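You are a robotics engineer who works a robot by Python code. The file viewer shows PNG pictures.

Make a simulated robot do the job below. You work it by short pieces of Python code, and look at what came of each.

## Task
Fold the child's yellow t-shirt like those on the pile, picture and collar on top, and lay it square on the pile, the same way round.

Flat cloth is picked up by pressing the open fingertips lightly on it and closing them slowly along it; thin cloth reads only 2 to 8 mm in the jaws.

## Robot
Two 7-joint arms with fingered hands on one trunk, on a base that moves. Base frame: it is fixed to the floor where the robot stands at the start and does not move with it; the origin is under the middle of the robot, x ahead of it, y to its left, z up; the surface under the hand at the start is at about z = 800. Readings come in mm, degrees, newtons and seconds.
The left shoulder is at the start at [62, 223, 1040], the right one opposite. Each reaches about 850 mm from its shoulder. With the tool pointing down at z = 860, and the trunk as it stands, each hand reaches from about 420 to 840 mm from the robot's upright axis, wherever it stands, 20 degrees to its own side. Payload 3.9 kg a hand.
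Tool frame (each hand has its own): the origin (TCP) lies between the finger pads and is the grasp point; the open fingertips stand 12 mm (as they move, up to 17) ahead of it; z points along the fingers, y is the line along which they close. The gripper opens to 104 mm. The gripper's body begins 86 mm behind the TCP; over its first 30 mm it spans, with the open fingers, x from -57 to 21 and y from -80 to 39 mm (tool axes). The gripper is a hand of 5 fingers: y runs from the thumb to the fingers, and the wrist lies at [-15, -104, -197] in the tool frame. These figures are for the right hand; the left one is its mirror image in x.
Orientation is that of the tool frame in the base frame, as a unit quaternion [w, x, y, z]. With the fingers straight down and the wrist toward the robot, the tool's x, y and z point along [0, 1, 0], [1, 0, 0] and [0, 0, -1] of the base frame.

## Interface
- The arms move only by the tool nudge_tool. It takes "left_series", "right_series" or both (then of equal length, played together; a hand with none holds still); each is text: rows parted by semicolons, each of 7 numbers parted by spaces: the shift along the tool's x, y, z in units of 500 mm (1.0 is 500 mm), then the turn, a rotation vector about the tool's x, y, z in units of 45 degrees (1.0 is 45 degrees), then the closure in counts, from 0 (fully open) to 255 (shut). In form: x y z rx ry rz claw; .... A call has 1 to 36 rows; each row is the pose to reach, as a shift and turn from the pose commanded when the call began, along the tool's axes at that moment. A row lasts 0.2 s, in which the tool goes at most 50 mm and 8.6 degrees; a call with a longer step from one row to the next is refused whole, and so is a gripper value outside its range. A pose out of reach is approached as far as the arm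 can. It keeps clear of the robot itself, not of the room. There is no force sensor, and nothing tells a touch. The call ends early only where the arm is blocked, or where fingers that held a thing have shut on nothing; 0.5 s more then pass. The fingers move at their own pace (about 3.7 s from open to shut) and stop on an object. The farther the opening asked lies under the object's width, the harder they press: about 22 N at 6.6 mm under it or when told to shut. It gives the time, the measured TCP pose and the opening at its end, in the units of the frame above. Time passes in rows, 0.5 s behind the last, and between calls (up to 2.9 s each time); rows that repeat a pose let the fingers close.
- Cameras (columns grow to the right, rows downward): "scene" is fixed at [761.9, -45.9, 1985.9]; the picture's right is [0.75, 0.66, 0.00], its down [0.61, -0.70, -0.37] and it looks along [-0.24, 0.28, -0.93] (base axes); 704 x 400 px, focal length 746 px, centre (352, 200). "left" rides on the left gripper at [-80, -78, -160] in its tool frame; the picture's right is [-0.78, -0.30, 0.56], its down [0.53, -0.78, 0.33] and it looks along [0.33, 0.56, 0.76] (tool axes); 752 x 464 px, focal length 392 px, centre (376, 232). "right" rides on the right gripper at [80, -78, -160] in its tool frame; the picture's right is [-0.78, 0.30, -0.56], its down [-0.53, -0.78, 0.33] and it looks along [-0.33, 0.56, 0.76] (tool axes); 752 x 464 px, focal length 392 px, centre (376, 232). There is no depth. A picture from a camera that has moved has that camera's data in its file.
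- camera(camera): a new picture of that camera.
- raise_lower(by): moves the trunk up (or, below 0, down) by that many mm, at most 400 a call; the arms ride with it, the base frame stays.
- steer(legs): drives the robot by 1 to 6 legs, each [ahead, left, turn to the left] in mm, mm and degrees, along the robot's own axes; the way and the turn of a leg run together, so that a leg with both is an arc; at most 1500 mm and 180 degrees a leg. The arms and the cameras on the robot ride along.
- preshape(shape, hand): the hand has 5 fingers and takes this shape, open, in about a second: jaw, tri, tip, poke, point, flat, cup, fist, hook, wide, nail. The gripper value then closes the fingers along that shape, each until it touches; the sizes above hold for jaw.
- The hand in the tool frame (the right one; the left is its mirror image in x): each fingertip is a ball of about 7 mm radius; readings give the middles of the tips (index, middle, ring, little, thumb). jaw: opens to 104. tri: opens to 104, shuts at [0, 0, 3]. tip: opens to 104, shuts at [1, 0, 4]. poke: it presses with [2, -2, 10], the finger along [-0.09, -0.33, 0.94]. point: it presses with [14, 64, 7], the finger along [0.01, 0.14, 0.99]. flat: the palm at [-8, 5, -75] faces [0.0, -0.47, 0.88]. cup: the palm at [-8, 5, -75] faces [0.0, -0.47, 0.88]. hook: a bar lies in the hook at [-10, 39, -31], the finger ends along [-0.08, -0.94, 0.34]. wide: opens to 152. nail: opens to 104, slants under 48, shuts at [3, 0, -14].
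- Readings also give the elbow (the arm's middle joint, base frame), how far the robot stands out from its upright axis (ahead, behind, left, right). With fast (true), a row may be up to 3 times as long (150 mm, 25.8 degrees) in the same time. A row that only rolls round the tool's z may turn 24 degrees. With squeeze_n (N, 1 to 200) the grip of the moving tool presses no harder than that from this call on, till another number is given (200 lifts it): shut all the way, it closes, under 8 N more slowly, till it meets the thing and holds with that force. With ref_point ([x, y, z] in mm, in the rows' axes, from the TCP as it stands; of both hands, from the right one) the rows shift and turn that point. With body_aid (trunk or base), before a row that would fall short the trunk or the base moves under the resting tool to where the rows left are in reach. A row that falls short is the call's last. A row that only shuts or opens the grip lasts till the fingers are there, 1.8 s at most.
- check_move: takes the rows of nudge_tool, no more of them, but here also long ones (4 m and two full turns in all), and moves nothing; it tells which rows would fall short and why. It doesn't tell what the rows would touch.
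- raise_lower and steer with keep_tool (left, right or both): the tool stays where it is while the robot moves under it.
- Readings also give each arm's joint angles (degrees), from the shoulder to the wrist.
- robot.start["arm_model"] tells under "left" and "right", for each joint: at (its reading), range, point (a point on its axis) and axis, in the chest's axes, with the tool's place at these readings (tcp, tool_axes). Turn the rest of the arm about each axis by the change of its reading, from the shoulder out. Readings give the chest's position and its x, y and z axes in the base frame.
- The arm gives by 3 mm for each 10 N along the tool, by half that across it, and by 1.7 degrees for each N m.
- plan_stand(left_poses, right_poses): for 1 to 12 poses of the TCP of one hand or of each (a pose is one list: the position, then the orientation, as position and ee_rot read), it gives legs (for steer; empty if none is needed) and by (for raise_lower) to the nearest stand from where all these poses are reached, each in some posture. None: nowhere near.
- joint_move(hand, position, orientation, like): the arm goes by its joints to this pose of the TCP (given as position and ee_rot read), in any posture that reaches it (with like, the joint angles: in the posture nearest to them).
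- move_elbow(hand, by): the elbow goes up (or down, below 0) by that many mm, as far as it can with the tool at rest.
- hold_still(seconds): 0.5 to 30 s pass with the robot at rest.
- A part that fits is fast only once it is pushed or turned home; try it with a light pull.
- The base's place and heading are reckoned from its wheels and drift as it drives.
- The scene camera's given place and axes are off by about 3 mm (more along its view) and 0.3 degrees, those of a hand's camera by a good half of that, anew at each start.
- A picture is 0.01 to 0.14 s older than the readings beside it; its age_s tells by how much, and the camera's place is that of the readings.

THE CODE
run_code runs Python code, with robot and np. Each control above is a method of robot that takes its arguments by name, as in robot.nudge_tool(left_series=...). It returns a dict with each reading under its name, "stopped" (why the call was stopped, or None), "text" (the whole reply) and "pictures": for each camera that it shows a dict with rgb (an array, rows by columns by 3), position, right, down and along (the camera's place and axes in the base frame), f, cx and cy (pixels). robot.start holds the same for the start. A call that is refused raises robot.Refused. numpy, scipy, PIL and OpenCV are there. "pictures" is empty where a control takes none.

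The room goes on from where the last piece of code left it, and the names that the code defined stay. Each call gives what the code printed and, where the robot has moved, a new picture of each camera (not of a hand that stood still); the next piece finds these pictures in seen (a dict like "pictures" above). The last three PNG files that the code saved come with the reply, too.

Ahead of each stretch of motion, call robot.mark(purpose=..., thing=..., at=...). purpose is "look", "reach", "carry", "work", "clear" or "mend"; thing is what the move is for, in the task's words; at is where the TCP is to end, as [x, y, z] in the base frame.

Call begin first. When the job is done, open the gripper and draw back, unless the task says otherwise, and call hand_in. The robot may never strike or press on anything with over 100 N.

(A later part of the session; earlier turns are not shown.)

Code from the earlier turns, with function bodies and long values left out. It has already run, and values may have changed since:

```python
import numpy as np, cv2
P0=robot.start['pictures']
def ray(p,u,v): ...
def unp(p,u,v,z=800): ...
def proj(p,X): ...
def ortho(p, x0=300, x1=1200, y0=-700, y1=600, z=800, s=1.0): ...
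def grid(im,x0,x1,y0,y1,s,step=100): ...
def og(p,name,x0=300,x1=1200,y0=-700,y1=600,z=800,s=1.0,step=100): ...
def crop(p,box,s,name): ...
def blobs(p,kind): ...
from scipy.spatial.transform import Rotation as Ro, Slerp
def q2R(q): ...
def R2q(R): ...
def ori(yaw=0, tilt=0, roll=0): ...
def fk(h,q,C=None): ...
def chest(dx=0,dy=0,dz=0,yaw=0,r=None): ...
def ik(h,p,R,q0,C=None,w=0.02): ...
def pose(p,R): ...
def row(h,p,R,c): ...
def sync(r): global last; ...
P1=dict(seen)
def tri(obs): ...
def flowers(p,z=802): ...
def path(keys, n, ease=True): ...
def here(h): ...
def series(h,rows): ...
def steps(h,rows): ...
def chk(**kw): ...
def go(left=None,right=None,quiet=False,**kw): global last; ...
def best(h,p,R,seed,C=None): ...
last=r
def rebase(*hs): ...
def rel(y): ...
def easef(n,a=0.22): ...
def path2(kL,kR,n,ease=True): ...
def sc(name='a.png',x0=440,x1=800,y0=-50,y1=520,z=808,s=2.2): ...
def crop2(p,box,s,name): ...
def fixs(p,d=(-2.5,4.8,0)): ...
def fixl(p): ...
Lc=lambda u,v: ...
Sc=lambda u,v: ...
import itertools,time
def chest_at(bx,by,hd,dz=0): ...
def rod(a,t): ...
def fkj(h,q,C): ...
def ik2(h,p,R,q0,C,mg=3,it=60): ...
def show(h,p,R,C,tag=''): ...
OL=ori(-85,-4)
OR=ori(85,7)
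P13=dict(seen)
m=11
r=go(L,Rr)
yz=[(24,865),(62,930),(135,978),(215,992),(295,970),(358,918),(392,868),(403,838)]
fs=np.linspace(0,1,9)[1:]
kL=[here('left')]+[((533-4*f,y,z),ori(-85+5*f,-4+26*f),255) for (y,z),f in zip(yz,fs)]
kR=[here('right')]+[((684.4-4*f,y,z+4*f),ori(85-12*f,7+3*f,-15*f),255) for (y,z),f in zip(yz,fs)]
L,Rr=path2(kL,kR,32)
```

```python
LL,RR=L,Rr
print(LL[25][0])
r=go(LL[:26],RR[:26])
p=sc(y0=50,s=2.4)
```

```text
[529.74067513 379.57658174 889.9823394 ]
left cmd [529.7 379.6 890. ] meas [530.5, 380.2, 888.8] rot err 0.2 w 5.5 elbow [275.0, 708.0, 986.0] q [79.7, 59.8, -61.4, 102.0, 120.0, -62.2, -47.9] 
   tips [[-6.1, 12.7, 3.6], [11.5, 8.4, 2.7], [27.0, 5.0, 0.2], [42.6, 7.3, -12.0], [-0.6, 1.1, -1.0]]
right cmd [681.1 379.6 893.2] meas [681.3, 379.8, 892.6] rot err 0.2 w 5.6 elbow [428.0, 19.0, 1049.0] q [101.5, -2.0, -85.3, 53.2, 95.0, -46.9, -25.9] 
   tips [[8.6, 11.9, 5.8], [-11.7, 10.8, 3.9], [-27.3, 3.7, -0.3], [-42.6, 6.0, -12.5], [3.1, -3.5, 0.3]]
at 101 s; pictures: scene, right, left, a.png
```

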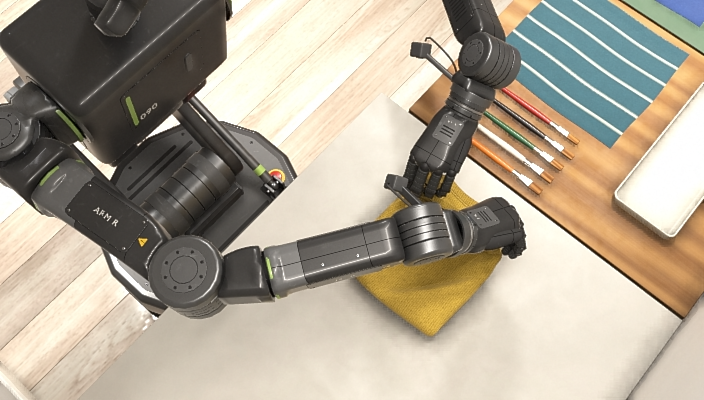

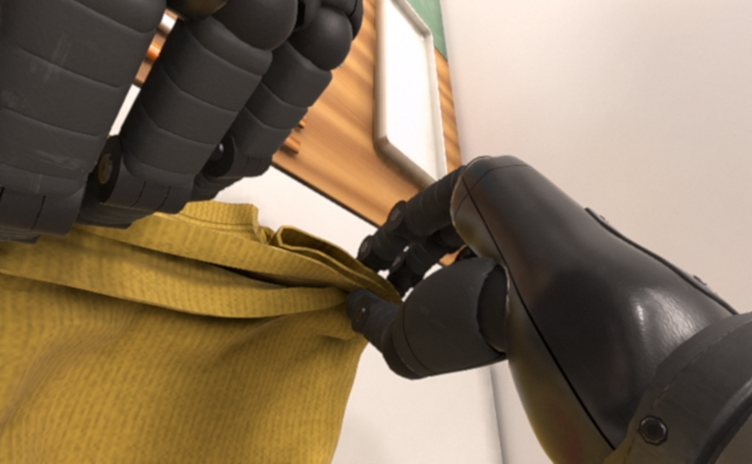

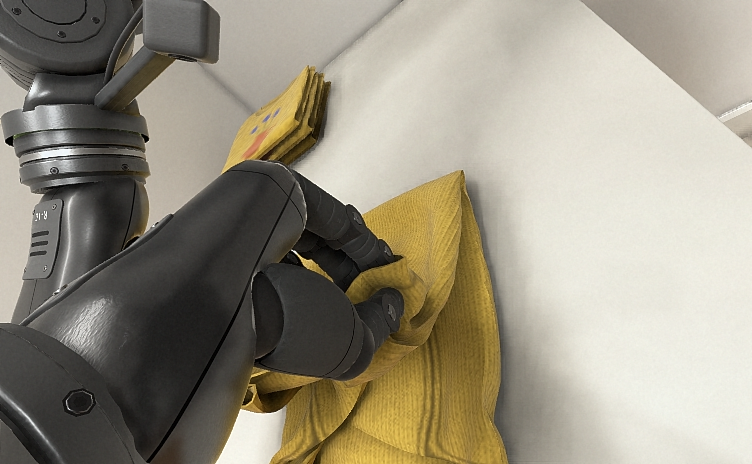

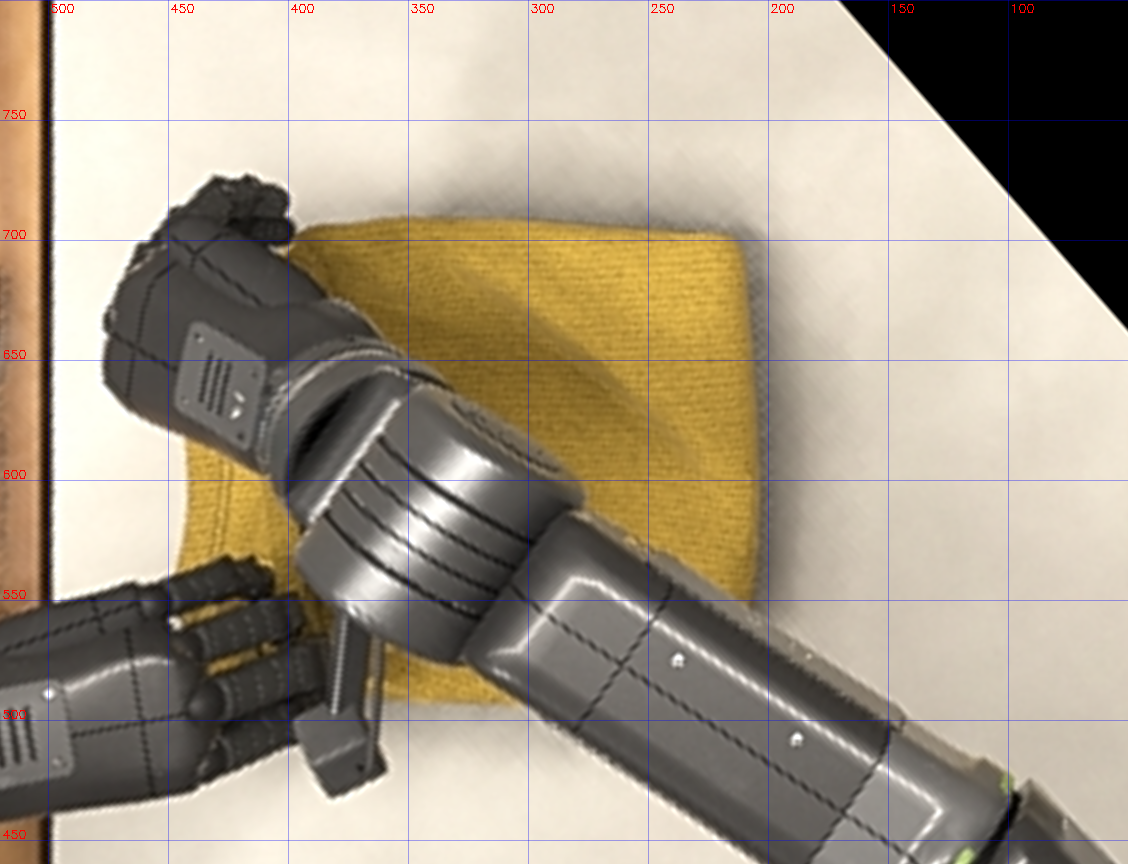

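```python
L=list(LL[26:]); Rr=list(RR[26:])
pl,Rl,_=L[-1]; pr,Rr_,_=Rr[-1]
for i in range(1,5):
    L.append((pl+np.array([0,2.5*i,-0.5*i]),ori(-80,22-3*i),255-15*i)); Rr.append((pr+np.array([0,2.5*i,-0.5*i]),ori(73,10,-15),255-15*i))
a,b=path2([L[-1],((529,436,835),ori(-80,8),190),((529,450,842),ori(-80,6),190),((529,452,880),ori(-80,6),185)],
          [Rr[-1],((680,432,840),ori(70,12,-17),190),((680,445,847),ori(68,14,-18),190),((676,440,885),ori(68,14,-18),185)],8,ease=False)
print(steps('left',L+a),steps('right',Rr+b)); chk(left=L+a,right=Rr+b)
```

```text
(np.float64(17.6), np.float64(3.0)) (np.float64(17.5), np.float64(1.9))
['every row is in reach']
at 102 s; pictures: scene
```

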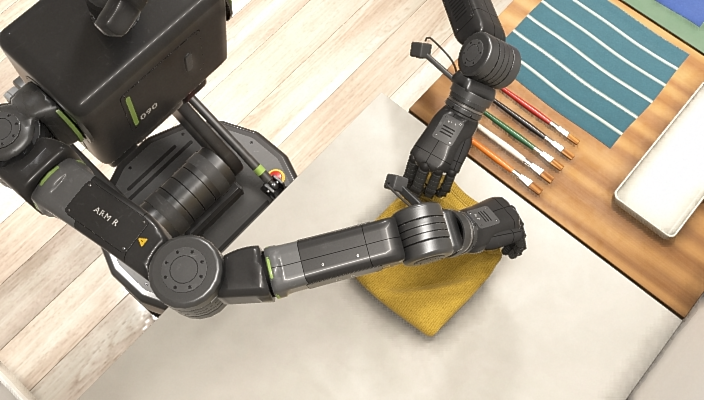

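```python
r=go(L+a,Rr+b,quiet=True)
robot.mark(purpose='reach',thing="fold edge of the folded yellow t-shirt",at=[535,225,815])
kL=[here('left'),((520,470,905),ori(-80,4),170),((535,480,925),ori(-80,2),150),((600,455,930),ori(-78,0),130)]
kR=[here('right'),((655,370,925),ori(70,12,-12),170),((600,250,935),ori(74,12,-6),150),((540,150,925),ori(78,12,0),130)]
L,Rr=path2(kL,kR,13)
print(steps('left',L),steps('right',Rr)); chk(left=L,right=Rr)
r=go(L,Rr)
p=sc(y0=100,s=2.6)
```

```text
(np.float64(21.1), np.float64(0.8)) (np.float64(33.6), np.float64(2.7))
['every row is in reach']
left cmd [600. 455. 930.] meas [600.8, 455.3, 928.3] rot err 0.3 w 49.7 elbow [328.0, 672.0, 1027.0] q [94.6, 49.7, -64.4, 78.8, 110.0, -85.2, -47.4] 
   tips [[-6.5, 31.2, 4.1], [10.7, 33.0, 3.6], [28.0, 33.3, -0.3], [42.5, 34.9, -11.6], [-0.4, -32.7, 3.4]]
right cmd [540. 150. 925.] meas [539.8, 149.2, 925.1] rot err 0.5 w 49.5 elbow [346.0, -231.0, 1032.0] q [97.1, 45.1, -75.0, 102.7, 108.8, -57.4, -24.3] 
   tips [[5.9, 32.2, 4.2], [-11.4, 32.3, 3.9], [-28.3, 32.7, 0.0], [-42.9, 33.4, -12.1], [-0.4, -31.8, 3.7]]
at 109 s; pictures: scene, right, left, a.png
```

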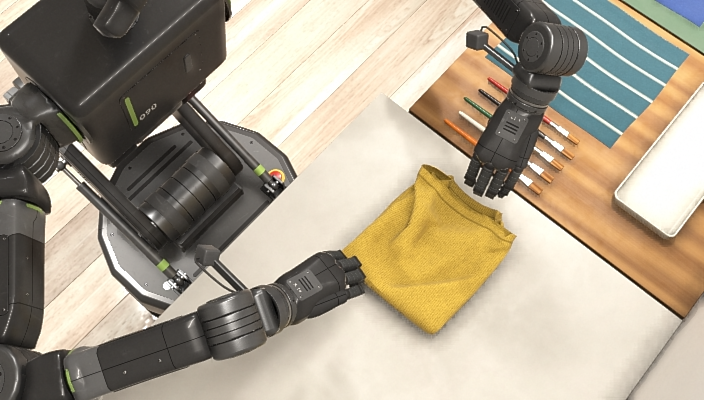

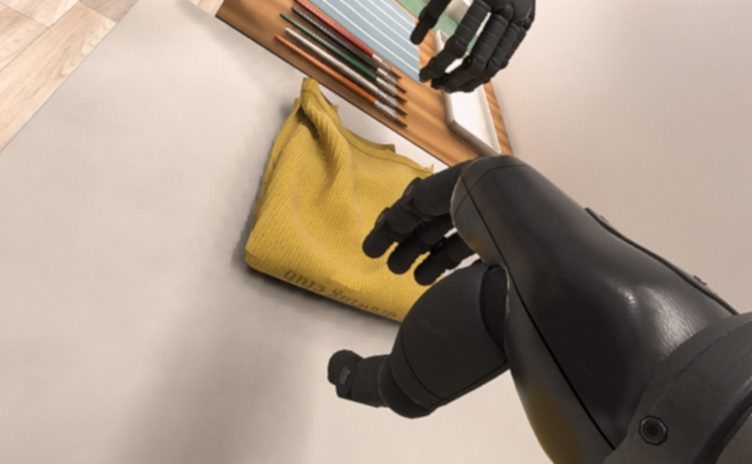

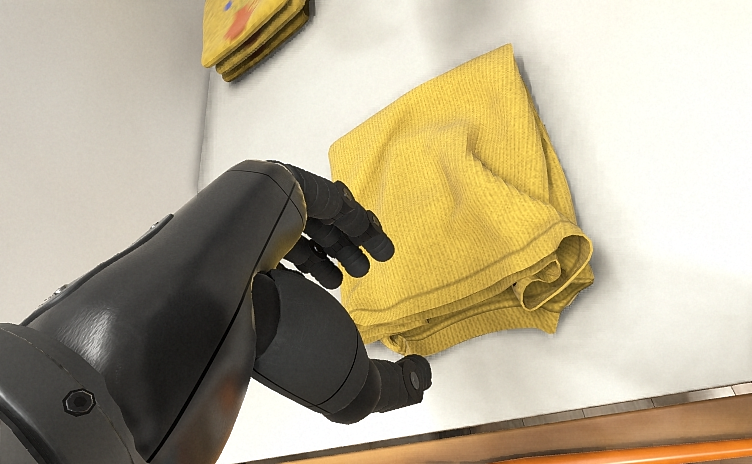

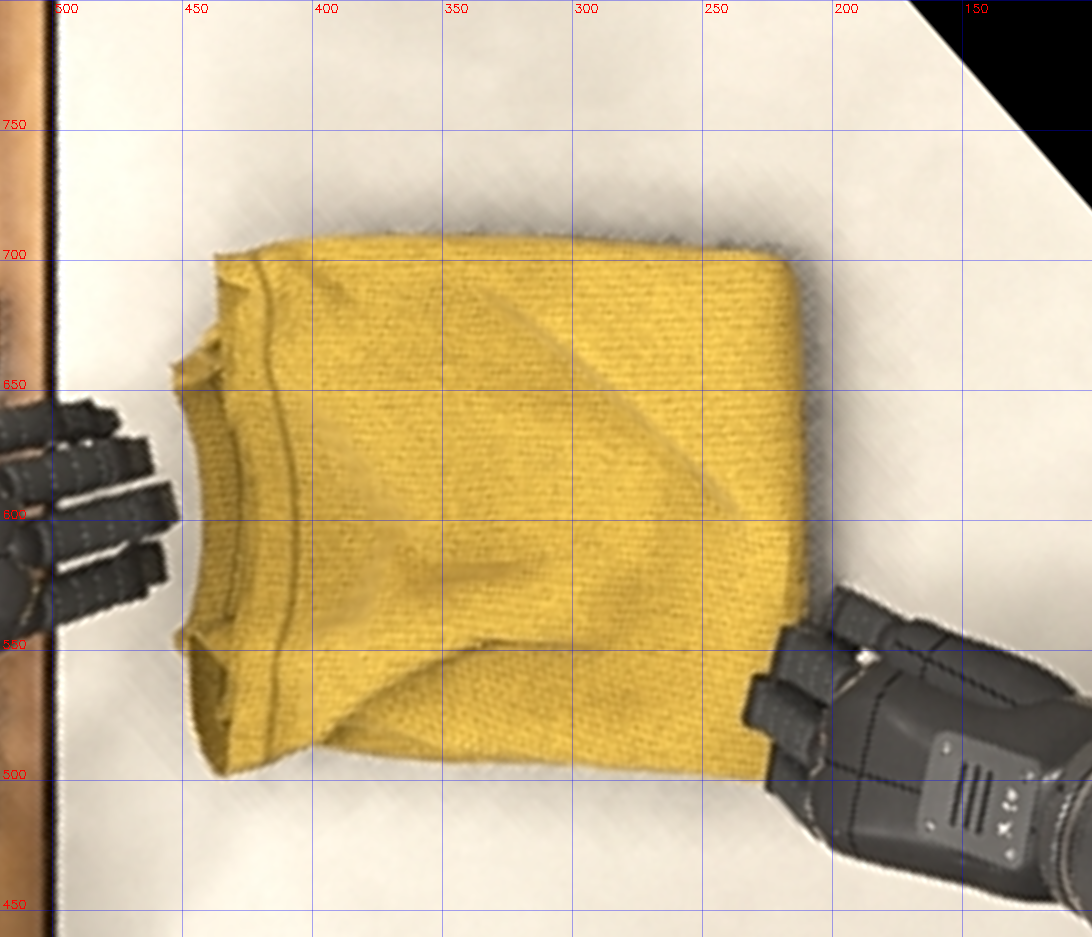

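```python
P14=dict(seen)
crop(P14['right'],(220,180,440,340),5,'a.png')
crop(P14['left'],(300,20,620,380),3,'b.png')
og(P14['right'],'c.png',470,730,170,330,812,4,20)
print('near corner',tri([(P14['right'],(245,252)),(fixl(P14['left']),(511,44))]))
print('far corner',tri([(fixs(P14['scene']),(432,334)),(fixl(P14['left']),(330,148))]))
print('hem near corner',tri([(fixs(P14['scene']),(423,165)),(fixl(P14['left']),(590,238)),(P14['right'],(305,78))]))
# pile flowers
def pf(p):
    return [(c.tolist(),int(s),unp(p,*c,850).round(0).tolist()) for c,s in blobs(p,'blue')]
print(pf(P0['right'])); print(pf(fixl(P13['left'])))
```

```text
near corner (array([502.67510416, 223.22403604, 818.4569266 ]), [[-0.9, -0.4], [-0.7, 0.3]])
far corner (array([701.36415044, 220.98707003, 821.56674804]), [[2.4, 0.4], [2.3, -2.5]])
hem near corner (array([508.62139801, 424.81786351, 846.0125843 ]), [[-0.4, -0.3], [-2.4, 0.9], [-0.6, -0.2]])
[([60.4, 17.5], 186, [665.0, 309.0, 850.0]), ([26.6, 21.4], 211, [638.0, 322.0, 850.0]), ([12.7, 41.9], 242, [609.0, 313.0, 850.0]), ([432.0, 157.0], 28, [872.0, -168.0, 850.0]), ([431.9, 172.4], 19, [841.0, -177.0, 850.0])]
[([73.7, 265.0], 92, [841.0, -178.0, 850.0]), ([90.6, 262.5], 56, [808.0, -165.0, 850.0]), ([55.4, 287.1], 60, [875.0, -170.0, 850.0])]
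at 109 s; pictures: a.png, b.png, c.png
```

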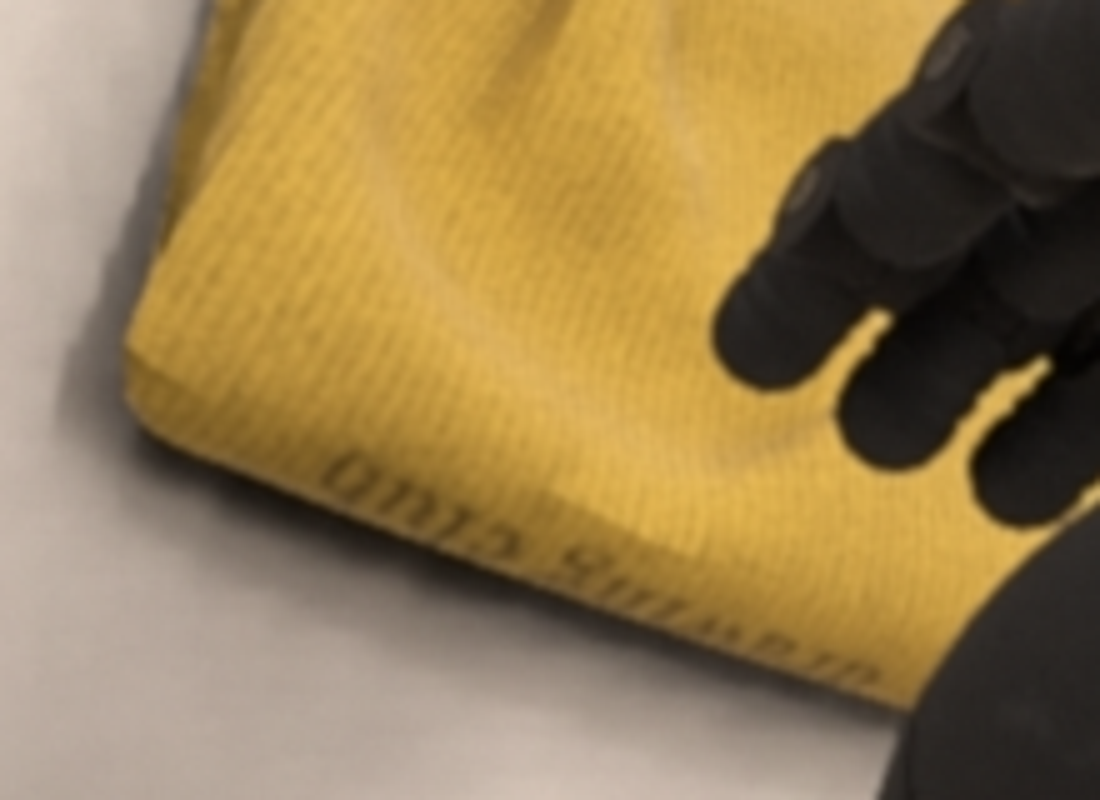

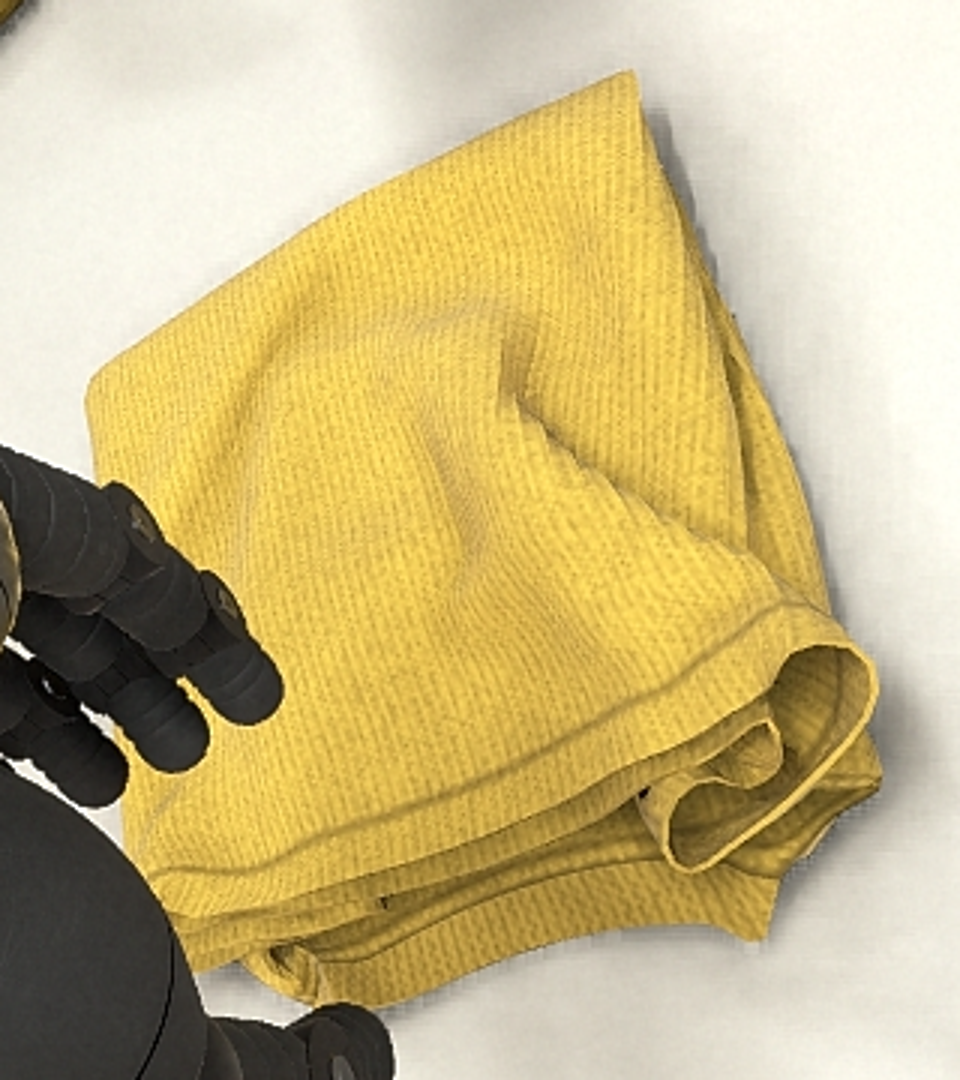

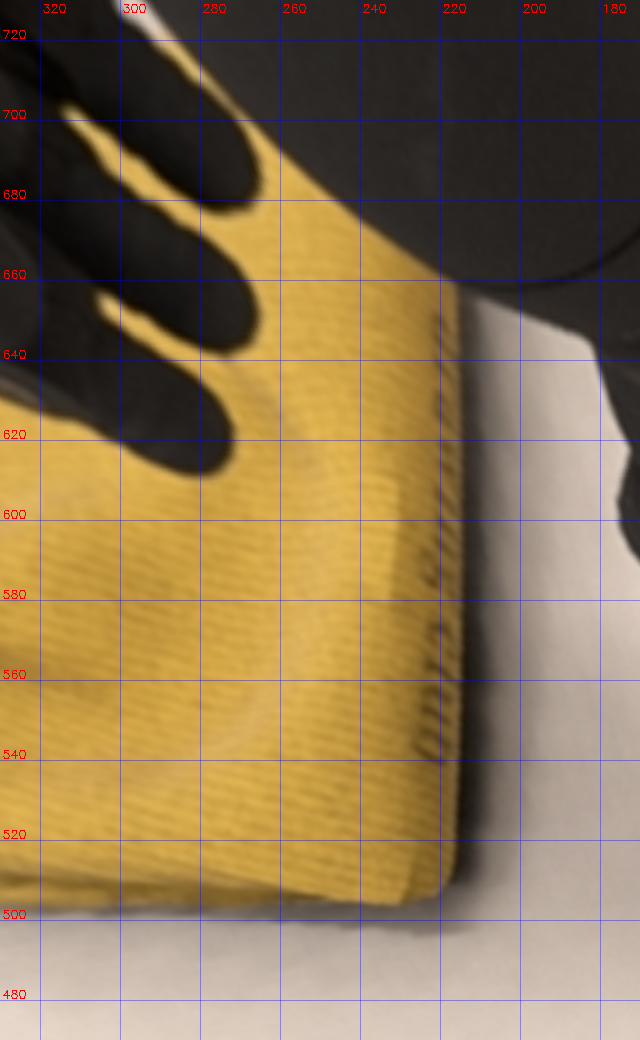

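```python
SPH=np.array([[0,0,0,12],[5,25,-40,14],[-40,25,-45,14],[5,20,-95,20],[-40,20,-95,20],[-15,-25,-120,38],[0,-25,-30,14],[0,-55,-80,25],[-15,-70,-165,40],[-15,-104,-197,50],[85,-86,-172,30],[45,-95,-185,12],[-43,10,-12,9]],float)
def sph(h,p,R):
    S=SPH.copy()
    if h=='left': S[:,0]*=-1
    return np.array(p)+R.apply(S[:,:3]),S[:,3]
def wallgap(h,p,R):
    c,r_=sph(h,p,R); return min((c[:,1]-r_+415).min(),(987-c[:,0]-r_).min())
def hh(pl,Rl,pr,Rr):
    a,ra=sph('left',pl,Rl); b,rb=sph('right',pr,Rr)
    return (np.linalg.norm(a[:,None]-b[None],axis=2)-ra[:,None]-rb[None]).min()
def dev(R): return np.degrees(np.arccos(abs(R.apply([1,0,0])[0])))
def cands(h,p,yaws,tilts,rolls):
    c=[(dev(ori(y,t,r_)),y,t,r_) for y in yaws for t in tilts for r_ in rolls if wallgap(h,p,ori(y,t,r_))>15]
    return sorted(c)
hangL=(911,-285,1075); hangR=(771,-285,1075); finL=(911,-72,885); finR=(771,-72,885)
CL_h=cands('left',hangL,range(-90,-34,8),[20,35,50,65],range(0,46,9))
CL_f=cands('left',finL,range(-90,-34,8),[5,20,30],range(0,46,9))
CR_h=cands('right',hangR,range(50,101,10),[-30,-20,-10],range(0,-51,-8))
CR_f=cands('right',finR,range(50,101,10),[-15,-5,5],range(0,-51,-8))
def first(h,p,cs,C):
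    for d,y,t,r_ in cs:
        e,q,P=show(h,p,ori(y,t,r_),C)
        if e<2 and q[3]>25 and P[3][1]>-335: return (round(d),y,t,r_,int(P[3][1]))
t0=time.time()
for bx,by,hd in [(92,0,-15),(92,-40,-15),(92,0,-20),(92,-40,-20),(92,30,-25),(92,0,-25),(92,-40,-25),(92,30,-30),(92,0,-30)]:
    C=chest_at(bx,by,hd)
    print((bx,by,hd),'Lh',first('left',hangL,CL_h,C),'Lf',first('left',finL,CL_f,C),'Rh',first('right',hangR,CR_h,C),'Rf',first('right',finR,CR_f,C))
print(time.time()-t0)
```

```text
code52:12: RuntimeWarning: invalid value encountered in arccos
  def dev(R): return np.degrees(np.arccos(abs(R.apply([1,0,0])[0])))
(92, 0, -15) Lh None Lf (29, -74, 30, 18, 204) Rh (34, 70, -30, -40, -324) Rf (20, 80, 5, -16, -263)
(92, -40, -15) Lh (48, -66, 50, 27, 44) Lf (28, -74, 20, 18, 171) Rh (35, 60, -30, -40, -318) Rf (24, 90, -5, -24, -262)
(92, 0, -20) Lh (48, -66, 50, 27, 63) Lf (23, -82, 30, 18, 196) Rh (37, 70, -20, -40, -321) Rf (26, 70, 5, -16, -249)
(92, -40, -20) Lh (39, -58, 50, 9, 67) Lf (22, -74, 30, 9, 176) Rh (39, 60, -20, -40, -331) Rf (27, 80, 5, -24, -281)
(92, 30, -25) Lh (40, -50, 65, 0, 88) Lf (21, -74, 20, 9, 192) Rh (41, 70, -30, -48, -277) Rf (32, 70, 5, -24, -246)
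(92, 0, -25) Lh (32, -58, 65, 0, 81) Lf (20, -82, 5, 18, 155) Rh (41, 70, -30, -48, -297) Rf (32, 70, 5, -24, -255)
(92, -40, -25) Lh (31, -66, 50, 9, 70) Lf (20, -82, 5, 18, 154) Rh (41, 70, -30, -48, -319) Rf (34, 80, 5, -32, -288)
(92, 30, -30) Lh (32, -58, 65, 0, 104) Lf (15, -82, 30, 9, 206) Rh (50, 60, -10, -48, -301) Rf (39, 70, 5, -32, -247)
(92, 0, -30) Lh (31, -66, 50, 9, 88) Lf (14, -82, 20, 9, 178) Rh (48, 70, -10, -48, -325) Rf (42, 80, 5, -40, -280)
32.16914510726929
at 109 s; pictures: none, as the robot has not moved
```

```python
def dev(R): return np.degrees(np.arccos(min(1,abs(R.apply([1,0,0])[0]))))
def follow(h,rows,q,C):
    out=[]
    for p,R,_ in rows:
        q,e,P=ik2(h,p,R,q,C,mg=1); out.append((q,e,P))
    return out
C=chest()
o=follow('right',RR[:26],[89.7, 31.0, -72.3, 46.2, 117.3, -78.9, -74.8],C); print(o[-1][0].round(0),o[-1][2][3].round(0),'real [101.5,-2,-85.3,53.2,95,-46.9,-25.9] [428,19,1049]')
o=follow('right',list(RR[26:])+b+Rr,[101.5,-2,-85.3,53.2,95,-46.9,-25.9],C); print(o[-1][0].round(0),o[-1][2][3].round(0),'real',last['right_joint angles'],last['right_elbow'])
hangL=(907,-296,1088); hangR=(771,-296,1088); finL=(907,-72,882); finR=(771,-72,882)
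for B in [(85,-10,-23),(85,-30,-24),(85,-10,-27)]:
    C=chest_at(*B); print(B)
    for nm,h,p,ys,ts,rs in [('Lh','left',hangL,range(-74,-40,8),[45,55,65],range(0,37,9)),('Lf','left',finL,range(-90,-60,8),[20,30,40],range(0,28,9)),('Rh','right',hangR,range(50,101,10),[-35,-25,-15],range(-32,-60,-6)),('Rf','right',finR,range(60,101,10),[-20,-10,0],range(-20,-50,-6))]:
        res=[]
        for d,y,t,r_ in cands(h,p,ys,ts,rs):
            e,q,P=show(h,p,ori(y,t,r_),C)
            if e<2 and q[3]>22: res.append((round(d),y,t,r_,'elb',int(P[3][1]),'q2',int(q[1]),'q4',int(q[3]),'gap',int(wallgap(h,p,ori(y,t,r_)))))
            if len(res)>=5: break
        print('  ',nm,res)
```

```text
[101.  -3. -85.  52.  95. -47. -26.] [ 429.   21. 1047.] real [101.5,-2,-85.3,53.2,95,-46.9,-25.9] [428,19,1049]
[100.  45. -79. 102. 111. -55. -25.] [ 347. -232. 1041.] real [97.1, 45.1, -75.0, 102.7, 108.8, -57.4, -24.3] [346.0, -231.0, 1032.0]
(85, -10, -23)
   Lh [(40, -58, 55, 9, 'elb', 52, 'q2', 3, 'q4', 25, 'gap', 41), (40, -50, 55, 0, 'elb', 51, 'q2', 3, 'q4', 25, 'gap', 40), (40, -50, 65, 0, 'elb', 75, 'q2', 9, 'q4', 30, 'gap', 42), (40, -66, 55, 18, 'elb', 56, 'q2', 4, 'q4', 26, 'gap', 42), (40, -58, 65, 9, 'elb', 75, 'q2', 9, 'q4', 30, 'gap', 43)]
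   Lf [(21, -74, 20, 9, 'elb', 168, 'q2', 25, 'q4', 24, 'gap', 31), (22, -74, 30, 9, 'elb', 198, 'q2', 30, 'q4', 32, 'gap', 32), (22, -82, 20, 18, 'elb', 188, 'q2', 29, 'q4', 32, 'gap', 34), (23, -74, 40, 9, 'elb', 209, 'q2', 31, 'q4', 34, 'gap', 33), (23, -82, 30, 18, 'elb', 207, 'q2', 32, 'q4', 35, 'gap', 34)]
   Rh [(41, 70, -35, -50, 'elb', -296, 'q2', -8, 'q4', 25, 'gap', 100), (42, 70, -15, -44, 'elb', -326, 'q2', -3, 'q4', 25, 'gap', 54), (43, 50, -35, -56, 'elb', -264, 'q2', -13, 'q4', 22, 'gap', 107), (44, 60, -35, -56, 'elb', -311, 'q2', -5, 'q4', 35, 'gap', 107), (44, 60, -25, -50, 'elb', -314, 'q2', -4, 'q4', 31, 'gap', 100)]
   Rf [(32, 70, 0, -26, 'elb', -246, 'q2', -18, 'q4', 27, 'gap', 172), (33, 80, 0, -32, 'elb', -267, 'q2', -14, 'q4', 33, 'gap', 175), (37, 70, 0, -32, 'elb', -276, 'q2', -13, 'q4', 40, 'gap', 175), (37, 80, -10, -38, 'elb', -264, 'q2', -15, 'q4', 38, 'gap', 178), (38, 90, -10, -38, 'elb', -259, 'q2', -16, 'q4', 32, 'gap', 180)]
(85, -30, -24)
   Lh [(32, -58, 65, 0, 'elb', 62, 'q2', 11, 'q4', 26, 'gap', 38), (32, -66, 65, 9, 'elb', 62, 'q2', 12, 'q4', 25, 'gap', 39), (33, -74, 65, 18, 'elb', 63, 'q2', 12, 'q4', 25, 'gap', 40), (39, -66, 45, 18, 'elb', 52, 'q2', 10, 'q4', 27, 'gap', 41), (39, -58, 45, 9, 'elb', 46, 'q2', 9, 'q4', 25, 'gap', 39)]
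   Lf [(21, -74, 20, 9, 'elb', 172, 'q2', 31, 'q4', 30, 'gap', 31), (22, -74, 30, 9, 'elb', 198, 'q2', 35, 'q4', 36, 'gap', 32), (22, -82, 20, 18, 'elb', 189, 'q2', 34, 'q4', 36, 'gap', 34), (23, -74, 40, 9, 'elb', 207, 'q2', 36, 'q4', 37, 'gap', 33), (23, -82, 30, 18, 'elb', 205, 'q2', 36, 'q4', 38, 'gap', 34)]
   Rh [(42, 70, -15, -44, 'elb', -330, 'q2', -6, 'q4', 23, 'gap', 54), (44, 60, -35, -56, 'elb', -310, 'q2', -9, 'q4', 31, 'gap', 107), (44, 60, -25, -50, 'elb', -315, 'q2', -9, 'q4', 28, 'gap', 100), (44, 70, -25, -50, 'elb', -339, 'q2', -5, 'q4', 32, 'gap', 83), (45, 60, -15, -44, 'elb', -323, 'q2', -7, 'q4', 25, 'gap', 79)]
   Rf [(33, 80, 0, -32, 'elb', -262, 'q2', -20, 'q4', 27, 'gap', 175), (37, 70, 0, -32, 'elb', -272, 'q2', -18, 'q4', 35, 'gap', 175), (37, 80, -10, -38, 'elb', -262, 'q2', -20, 'q4', 34, 'gap', 178), (38, 90, 0, -38, 'elb', -279, 'q2', -17, 'q4', 31, 'gap', 180), (39, 80, 0, -38, 'elb', -294, 'q2', -14, 'q4', 40, 'gap', 179)]
(85, -10, -27)
   Lh [(32, -66, 55, 9, 'elb', 55, 'q2', 11, 'q4', 24, 'gap', 37), (32, -58, 65, 0, 'elb', 77, 'q2', 15, 'q4', 29, 'gap', 38), (32, -58, 55, 0, 'elb', 56, 'q2', 11, 'q4', 24, 'gap', 36), (32, -66, 65, 9, 'elb', 77, 'q2', 15, 'q4', 29, 'gap', 39), (32, -74, 55, 18, 'elb', 54, 'q2', 9, 'q4', 25, 'gap', 39)]
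   Lf [(18, -90, 20, 18, 'elb', 167, 'q2', 31, 'q4', 24, 'gap', 33), (18, -90, 40, 18, 'elb', 179, 'q2', 32, 'q4', 22, 'gap', 33), (18, -90, 30, 18, 'elb', 180, 'q2', 33, 'q4', 25, 'gap', 33), (21, -74, 20, 9, 'elb', 195, 'q2', 36, 'q4', 36, 'gap', 31), (22, -74, 30, 9, 'elb', 218, 'q2', 39, 'q4', 41, 'gap', 32)]
   Rh [(47, 70, -35, -56, 'elb', -308, 'q2', -9, 'q4', 29, 'gap', 98), (48, 70, -15, -50, 'elb', -335, 'q2', -4, 'q4', 29, 'gap', 56), (49, 60, -25, -56, 'elb', -322, 'q2', -6, 'q4', 35, 'gap', 100), (49, 60, -15, -50, 'elb', -327, 'q2', -6, 'q4', 31, 'gap', 83), (49, 50, -25, -56, 'elb', -287, 'q2', -13, 'q4', 27, 'gap', 107)]
   Rf [(39, 80, 0, -38, 'elb', -268, 'q2', -18, 'q4', 34, 'gap', 179), (42, 70, 0, -38, 'elb', -272, 'q2', -17, 'q4', 41, 'gap', 178), (43, 80, -10, -44, 'elb', -264, 'q2', -18, 'q4', 39, 'gap', 181), (44, 90, 0, -44, 'elb', -284, 'q2', -15, 'q4', 36, 'gap', 184), (44, 90, -10, -44, 'elb', -263, 'q2', -19, 'q4', 34, 'gap', 184)]
at 109 s; pictures: none, as the robot has not moved
```

```python
crop(P14['left'],(230,370,752,464),2.6,'a.png')
p=P14['left']; print(p['position'])
for uv in [(745,390),(650,402),(585,412),(470,430),(350,450),(260,461)]: print(uv,unp(p,*uv,0).round(0),unp(p,*uv,400).round(0))
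og(P14['left'],'b.png',-100,1100,300,700,0,0.9,100)
crop(P1['left'],(480,330,752,464),4,'c.png')
```

```text
[ 505.9  514.8 1088.6]
(745, 390) [364. 507.   0.] [416. 510. 400.]
(650, 402) [527. 503.   0.] [519. 507. 400.]
(585, 412) [659. 503.   0.] [603. 507. 400.]
(470, 430) [944. 504.   0.] [783. 508. 400.]
(350, 450) [1341.  508.    0.] [1034.  511.  400.]
(260, 461) [1739.  500.    0.] [1286.  506.  400.]
at 109 s; pictures: a.png, b.png, c.png
```

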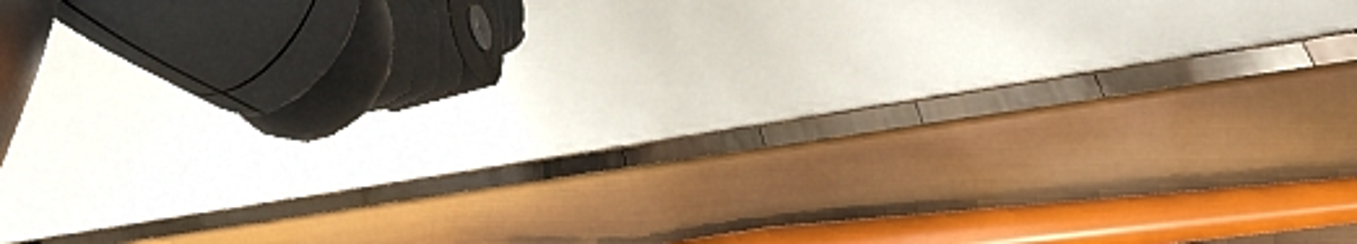

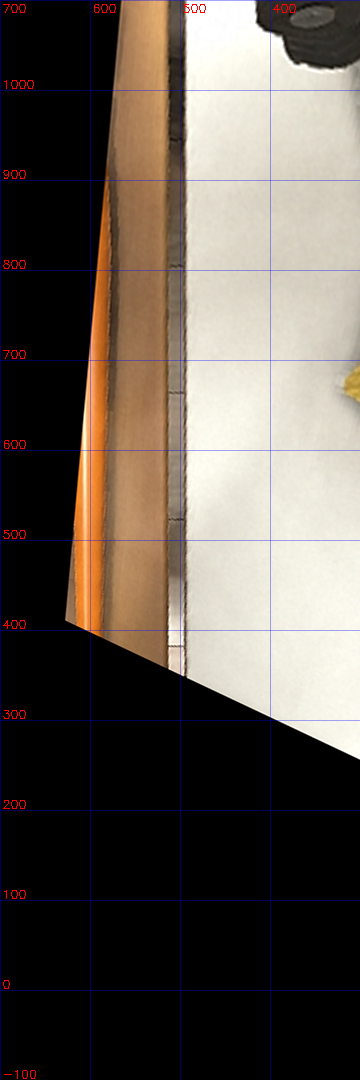

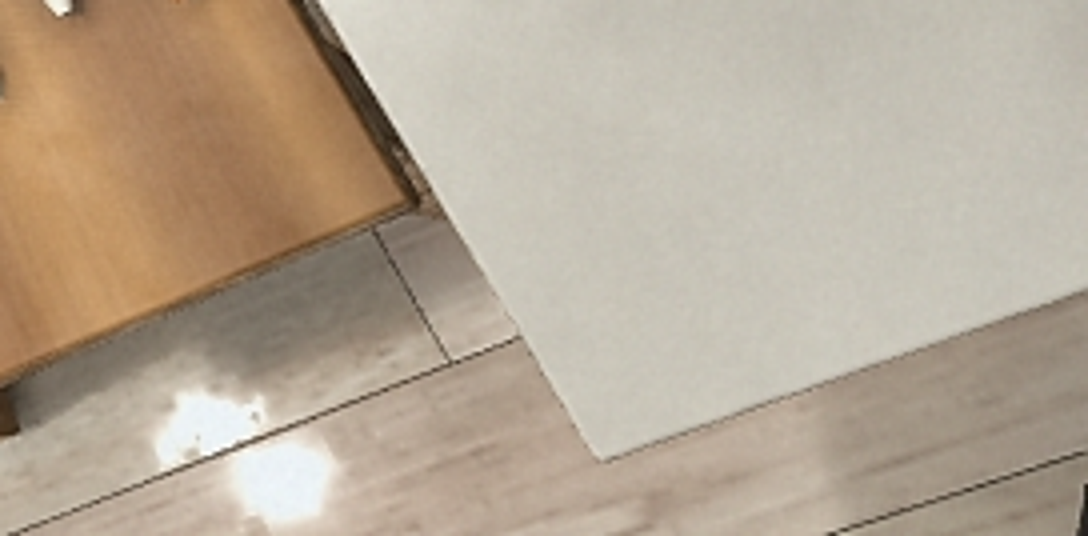

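```python
B0=tuple(last['robot x, y, heading']); B1=(85,-20,-24)
def toB(p,R,Bfrom,Bto):
    # the pose that has, for base Bto, the same arm posture as (p,R) has for base Bfrom
    Z=Ro.from_euler('z',Bto[2]-Bfrom[2],degrees=True)
    return Z.apply(np.array(p,float)-np.array([Bfrom[0],Bfrom[1],0]))+np.array([Bto[0],Bto[1],0]), Z*R
def mp(rows,Bf,Bt): return [toB(p,R,Bf,Bt)+(c,) for p,R,c in rows]
def report(L,Rr,qL,qR,C,tag):
    oL=follow('left',L,qL,C); oR=follow('right',Rr,qR,C)
    g=[hh(a[0],a[1],b[0],b[1]) for a,b in zip(L,Rr)]
    print(tag,'err',round(max(o[1] for o in oL),1),round(max(o[1] for o in oR),1),'hh min',round(min(g)),'at',int(np.argmin(g)),'/',len(g),'wall',round(min(wallgap('left',a[0],a[1]) for a in L)),round(min(wallgap('right',a[0],a[1]) for a in Rr)),
          'R elbow y min',round(min(o[2][3][1] for o in oR)),'end',oR[-1][2][3].round(0),'elbow z min',round(min(o[2][3][2] for o in oR+oL)),'\n    qL',oL[-1][0].round(0),'qR',oR[-1][0].round(0))
    return oL[-1][0],oR[-1][0]
xL,xR=670,533; DX=238
def plan(OLp,ORp,OLh,ORh,OLf,ORf,B1):
    qL,qR=last['left_joint angles'],last['right_joint angles']; C0=chest_at(*B0); C1=chest_at(*B1)
    A=path2([here('left'),((xL,290,890),ori(OLp[0],-9,OLp[2]),150),((xL,228,850),ori(OLp[0],-9,OLp[2]),150),((xL,228,816),ori(OLp[0],-9,OLp[2]),150),((xL,246,820),ori(*OLp),255)],
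            [here('right'),((xR,205,890),ori(ORp[0],14,ORp[2]),150),((xR,228,850),ori(ORp[0],14,ORp[2]),150),((xR,228,816),ori(ORp[0],14,ORp[2]),150),((xR,246,820),ori(*ORp),255)],20)
    qL,qR=report(*A,qL,qR,C0,'pick')
    hL=((xL+DX,-296,1088),ori(*OLh),255); hR=((xR+DX,-296,1088),ori(*ORh),255)
    pL=mp([hL],B1,B0)[0]; pR=mp([hR],B1,B0)[0]
    def mid(a,b,f): return Slerp([0,1],Ro.concatenate([a,b]))(f)
    eL,eR=A[0][-1],A[1][-1]
    Bm=path2([eL,((xL,262,900),mid(eL[1],pL[1],.2),255),((xL+10,300,1010),mid(eL[1],pL[1],.45),255),((xL+70,305,1080),mid(eL[1],pL[1],.65),255),pL],
             [eR,((xR,262,900),mid(eR[1],pR[1],.2),255),((xR+10,296,1010),mid(eR[1],pR[1],.45),255),((xR+72,285,1080),mid(eR[1],pR[1],.65),255),pR],28)
    qL,qR=report(*Bm,qL,qR,C0,'lift')
    yz=[(-280,1068),(-215,1045),(-145,1000),(-95,935),(-72,882)]; fs=[.1,.3,.55,.8,1]
    D=path2([hL]+[((xL+DX,y,z),mid(hL[1],ori(*OLf),f),255) for (y,z),f in zip(yz,fs)],[hR]+[((xR+DX,y,z),mid(hR[1],ori(*ORf),f),255) for (y,z),f in zip(yz,fs)],24)
    qL,qR=report(*D,qL,qR,C1,'lay')
    return A,Bm,D
A,Bm,D=plan((-78,-20,12),(80,22,-25),(-62,58,9),(62,-25,-50),(-76,28,12),(76,-5,-35),B1)
A,Bm,D=plan((-78,-20,8),(80,22,-25),(-62,58,9),(62,-25,-50),(-72,35,5),(76,0,-33),B1)
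allL=A[0][3::4]+Bm[0][1::2]+mp(D[0],B1,B0)[1::2]; allR=A[1][3::4]+Bm[1][1::2]+mp(D[1],B1,B0)[1::2]
print(len(allL)); chk(left=allL,right=allR)
```

```text
pick err 0.4 0.5 hh min 21 at 14 / 20 wall 265 373 R elbow y min -231 end [ 357. -198.  945.] elbow z min 945 
    qL [ 97.  13. -82.  63.  83. -74. -34.] qR [ 80.  38. -83. 118.  40. -35.  12.]
lift err 0.5 0.3 hh min -18 at 12 / 28 wall 53 175 R elbow y min -198 end [ 406.   48. 1152.] elbow z min 946 
    qL [ 96.   7. -38.  28. 103. -23. -62.] qR [120.  -7. -81.  30.  84. -67. -74.]
lay err 0.5 0.3 hh min -3 at 0 / 24 wall 32 99 R elbow y min -322 end [ 377. -260. 1036.] elbow z min 973 
    qL [ 84.  31. -44.  36. 104. -55. -71.] qR [ 99. -19. -79.  34.  87. -50. -63.]
pick err 0.5 0.5 hh min 31 at 15 / 20 wall 260 373 R elbow y min -231 end [ 357. -198.  945.] elbow z min 945 
    qL [ 97.  12. -82.  59.  87. -76. -35.] qR [ 80.  38. -83. 118.  40. -35.  12.]
lift err 0.4 0.3 hh min -17 at 12 / 28 wall 53 175 R elbow y min -198 end [ 406.   48. 1152.] elbow z min 946 
    qL [ 96.   7. -39.  28. 103. -23. -63.] qR [120.  -7. -81.  30.  84. -67. -74.]
lay err 0.5 0.4 hh min -3 at 0 / 24 wall 31 99 R elbow y min -323 end [ 376. -270. 1029.] elbow z min 965 
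    qL [ 83.  30. -39.  31. 110. -57. -74.] qR [ 98. -17. -77.  35.  90. -49. -64.]
31
['every row is in reach']
at 109 s; pictures: scene
```

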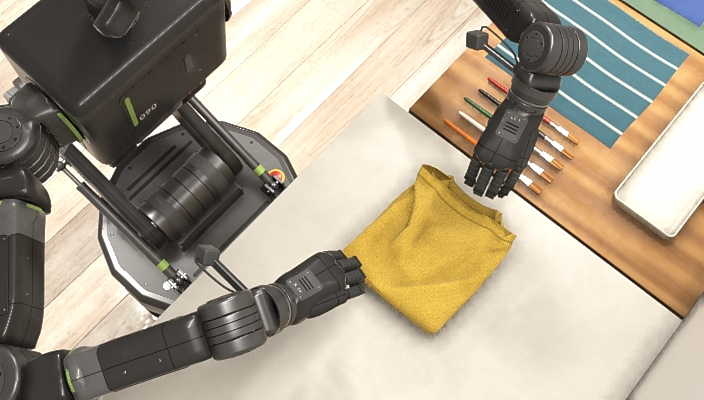

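```python
def hhp(pl,Rl,pr,Rr):
    a,ra=sph('left',pl,Rl); b,rb=sph('right',pr,Rr)
    M=np.linalg.norm(a[:,None]-b[None],axis=2)-ra[:,None]-rb[None]; return round(M.min()),np.unravel_index(M.argmin(),M.shape)
print([hhp(a[0],a[1],b[0],b[1]) for a,b in zip(Bm[0][::3],Bm[1][::3])])
xL,xR=673,529
def mid(a,b,f): return Slerp([0,1],Ro.concatenate([a,b]))(f)
def plan2(OLp,ORp,OLh,ORh,OLf,ORf,B1,fL=(.3,.65,.85),fR=(.05,.2,.5),gL=(.05,.2,.45,.75,1),gR=(.15,.4,.7,.9,1)):
    qL,qR=last['left_joint angles'],last['right_joint angles']; C0=chest_at(*B0); C1=chest_at(*B1)
    A=path2([here('left'),((xL,290,890),ori(OLp[0],-9,OLp[2]),150),((xL,228,850),ori(OLp[0],-9,OLp[2]),150),((xL,228,816),ori(OLp[0],-9,OLp[2]),150),((xL,246,820),ori(*OLp),255)],
            [here('right'),((xR,205,890),ori(ORp[0],14,ORp[2]),150),((xR,228,850),ori(ORp[0],14,ORp[2]),150),((xR,228,816),ori(ORp[0],14,ORp[2]),150),((xR,246,820),ori(*ORp),255)],20)
    qL,qR=report(*A,qL,qR,C0,'pick')
    hL=((xL+DX,-296,1088),ori(*OLh),255); hR=((xR+DX,-296,1088),ori(*ORh),255)
    pL=mp([hL],B1,B0)[0]; pR=mp([hR],B1,B0)[0]
    eL,eR=A[0][-1],A[1][-1]
    Bm=path2([eL,((xL,262,900),mid(eL[1],pL[1],fL[0]),255),((xL+10,304,1010),mid(eL[1],pL[1],fL[1]),255),((xL+70,312,1080),mid(eL[1],pL[1],fL[2]),255),pL],
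             [eR,((xR,262,900),mid(eR[1],pR[1],fR[0]),255),((xR+10,296,1010),mid(eR[1],pR[1],fR[1]),255),((xR+74,278,1080),mid(eR[1],pR[1],fR[2]),255),pR],28)
    qL,qR=report(*Bm,qL,qR,C0,'lift')
    yz=[(-280,1068),(-215,1045),(-145,1000),(-95,935),(-72,882)]
    D=path2([hL]+[((xL+DX,y,z),mid(hL[1],ori(*OLf),f),255) for (y,z),f in zip(yz,gL)],[hR]+[((xR+DX,y,z),mid(hR[1],ori(*ORf),f),255) for (y,z),f in zip(yz,gR)],24)
    qL,qR=report(*D,qL,qR,C1,'lay')
    print('   ',hhp(*D[0][0][:2],*D[1][0][:2]),hhp(*D[0][-1][:2],*D[1][-1][:2]))
    return A,Bm,D
A,Bm,D=plan2((-78,-20,8),(80,22,-25),(-62,58,9),(62,-25,-50),(-72,35,5),(76,0,-33),B1)
A,Bm,D=plan2((-78,-20,8),(80,22,-25),(-66,62,14),(62,-18,-46),(-72,35,5),(76,0,-33),B1)
A,Bm,D=plan2((-78,-20,8),(80,22,-25),(-70,62,20),(58,-18,-46),(-74,35,8),(74,0,-33),(85,-15,-24))
```

```text
[(35, (np.int64(10), np.int64(4))), (27, (np.int64(10), np.int64(4))), (10, (np.int64(10), np.int64(4))), (-7, (np.int64(10), np.int64(4))), (-17, (np.int64(10), np.int64(4))), (-12, (np.int64(10), np.int64(3))), (-16, (np.int64(10), np.int64(3))), (-12, (np.int64(10), np.int64(3))), (-6, (np.int64(10), np.int64(3))), (-3, (np.int64(10), np.int64(3)))]
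pick err 0.5 0.5 hh min 33 at 14 / 20 wall 257 373 R elbow y min -232 end [ 356. -199.  944.] elbow z min 944 
    qL [ 97.  11. -82.  57.  87. -76. -36.] qR [ 79.  38. -83. 119.  39. -36.  13.]
lift err 0.5 0.4 hh min -4 at 12 / 28 wall 50 178 R elbow y min -199 end [ 407.   39. 1153.] elbow z min 945 
    qL [ 97.   6. -39.  25. 107. -23. -66.] qR [121.  -6. -82.  33.  84. -67. -72.]
lay err 0.5 0.3 hh min -2 at 0 / 24 wall 28 98 R elbow y min -331 end [ 376. -278. 1029.] elbow z min 967 
    qL [ 84.  29. -41.  28. 112. -57. -76.] qR [ 98. -16. -78.  38.  90. -49. -62.]
    (-2, (np.int64(10), np.int64(3))) (54, (np.int64(10), np.int64(4)))
pick err 0.5 0.5 hh min 33 at 14 / 20 wall 257 373 R elbow y min -232 end [ 356. -199.  944.] elbow z min 944 
    qL [ 97.  11. -82.  57.  87. -76. -36.] qR [ 79.  38. -83. 119.  39. -36.  13.]
lift err 0.5 0.4 hh min 1 at 10 / 28 wall 52 176 R elbow y min -199 end [ 409.   35. 1150.] elbow z min 945 
    qL [ 94.   6. -34.  28. 111. -21. -77.] qR [120.  -5. -79.  31.  87. -67. -70.]
lay err 0.5 0.3 hh min 21 at 0 / 24 wall 28 84 R elbow y min -336 end [ 376. -278. 1029.] elbow z min 965 
    qL [ 84.  30. -42.  28. 114. -57. -76.] qR [ 98. -16. -78.  38.  90. -49. -62.]
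    (21, (np.int64(10), np.int64(3))) (54, (np.int64(10), np.int64(4)))
pick err 0.5 0.5 hh min 33 at 14 / 20 wall 257 373 R elbow y min -232 end [ 356. -199.  944.] elbow z min 944 
    qL [ 97.  11. -82.  57.  87. -76. -36.] qR [ 79.  38. -83. 119.  39. -36.  13.]
lift err 0.4 0.4 hh min -2 at 10 / 28 wall 51 173 R elbow y min -199 end [ 408.   40. 1152.] elbow z min 945 
    qL [ 94.   6. -35.  28. 112. -19. -80.] qR [120.  -6. -80.  30.  85. -67. -66.]
lay err 0.5 0.3 hh min 23 at 0 / 24 wall 28 93 R elbow y min -329 end [ 375. -278. 1029.] elbow z min 964 
    qL [ 84.  30. -44.  31. 115. -55. -77.] qR [ 98. -15. -79.  40.  88. -48. -59.]
    (23, (np.int64(10), np.int64(3))) (51, (np.int64(10), np.int64(3)))
at 109 s; pictures: none, as the robot has not moved
```

```python
def lift(eL,eR,hL,hR,B1,n=28):
    psi=B0[2]-B1[2]
    pL=mp([hL],B1,B0)[0]; pR=mp([hR],B1,B0)[0]
    c0=(np.array(eL[0],float)+np.array(eR[0],float))/2; c1=(pL[0]+pR[0])/2; half=(np.array(eL[0],float)-np.array(eR[0],float))/2
    kL=[eL];kR=[eR]
    for c,g,fl,fr in [((c0[0],264,900),0,.25,.05),((c0[0]+10,300,1010),.1,.65,.25),((c0[0]+75,300,1080),.5,.9,.6)]:
        Z=Ro.from_euler('z',psi*g,degrees=True)
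        kL.append((np.array(c)+Z.apply(half),Z*mid(eL[1],hL[1],fl),255)); kR.append((np.array(c)-Z.apply(half),Z*mid(eR[1],hR[1],fr),255))
    return path2(kL+[pL],kR+[pR],n)
def lay(hL,hR,OLf,ORf,yz=[(-280,1068),(-215,1045),(-145,1000),(-95,935),(-72,882)],gL=(.05,.2,.45,.75,1),gR=(.15,.4,.7,.9,1),n=24):
    return path2([hL]+[((xL+DX,y,z),mid(hL[1],ori(*OLf),f),255) for (y,z),f in zip(yz,gL)],[hR]+[((xR+DX,y,z),mid(hR[1],ori(*ORf),f),255) for (y,z),f in zip(yz,gR)],n)
for B1,OLh,ORh in [((88,-5,-25),(-68,62,18),(58,-18,-46)),((88,-8,-24),(-66,62,16),(58,-18,-45))]:
    qL,qR=report(*A,last['left_joint angles'],last['right_joint angles'],chest_at(*B0),'pick')
    hL=((xL+DX,-296,1088),ori(*OLh),255); hR=((xR+DX,-296,1088),ori(*ORh),255)
    Bm=lift(A[0][-1],A[1][-1],hL,hR,B1); qL,qR=report(*Bm,qL,qR,chest_at(*B0),'lift')
    D=lay(hL,hR,(-74,35,8),(74,0,-33)); report(*D,qL,qR,chest_at(*B1),'lay')
    chk(left=A[0][3::4]+Bm[0][1::2]+mp(D[0],B1,B0)[1::2],right=A[1][3::4]+Bm[1][1::2]+mp(D[1],B1,B0)[1::2])
```

```text
pick err 0.5 0.5 hh min 33 at 14 / 20 wall 257 373 R elbow y min -232 end [ 356. -199.  944.] elbow z min 944 
    qL [ 97.  11. -82.  57.  87. -76. -36.] qR [ 79.  38. -83. 119.  39. -36.  13.]
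lift err 0.4 0.4 hh min 21 at 27 / 28 wall 52 172 R elbow y min -199 end [ 408.   44. 1150.] elbow z min 945 
    qL [ 93.   6. -34.  31. 105. -18. -73.] qR [120.  -7. -78.  28.  84. -67. -68.]
lay err 0.5 0.3 hh min 21 at 0 / 24 wall 28 93 R elbow y min -320 end [ 374. -274. 1026.] elbow z min 955 
    qL [ 81.  31. -40.  35. 110. -54. -74.] qR [ 97. -15. -77.  40.  87. -49. -60.]
['every row is in reach']
pick err 0.5 0.5 hh min 33 at 14 / 20 wall 257 373 R elbow y min -232 end [ 356. -199.  944.] elbow z min 944 
    qL [ 97.  11. -82.  57.  87. -76. -36.] qR [ 79.  38. -83. 119.  39. -36.  13.]
lift err 0.5 0.4 hh min 20 at 27 / 28 wall 51 172 R elbow y min -199 end [ 408.   38. 1151.] elbow z min 945 
    qL [ 93.   5. -33.  29. 106. -18. -74.] qR [120.  -6. -79.  29.  84. -68. -67.]
lay err 0.5 0.3 hh min 20 at 0 / 24 wall 28 92 R elbow y min -325 end [ 377. -281. 1026.] elbow z min 957 
    qL [ 82.  30. -39.  33. 110. -55. -75.] qR [ 97. -13. -78.  42.  86. -49. -58.]
['every row is in reach']
at 109 s; pictures: scene
```

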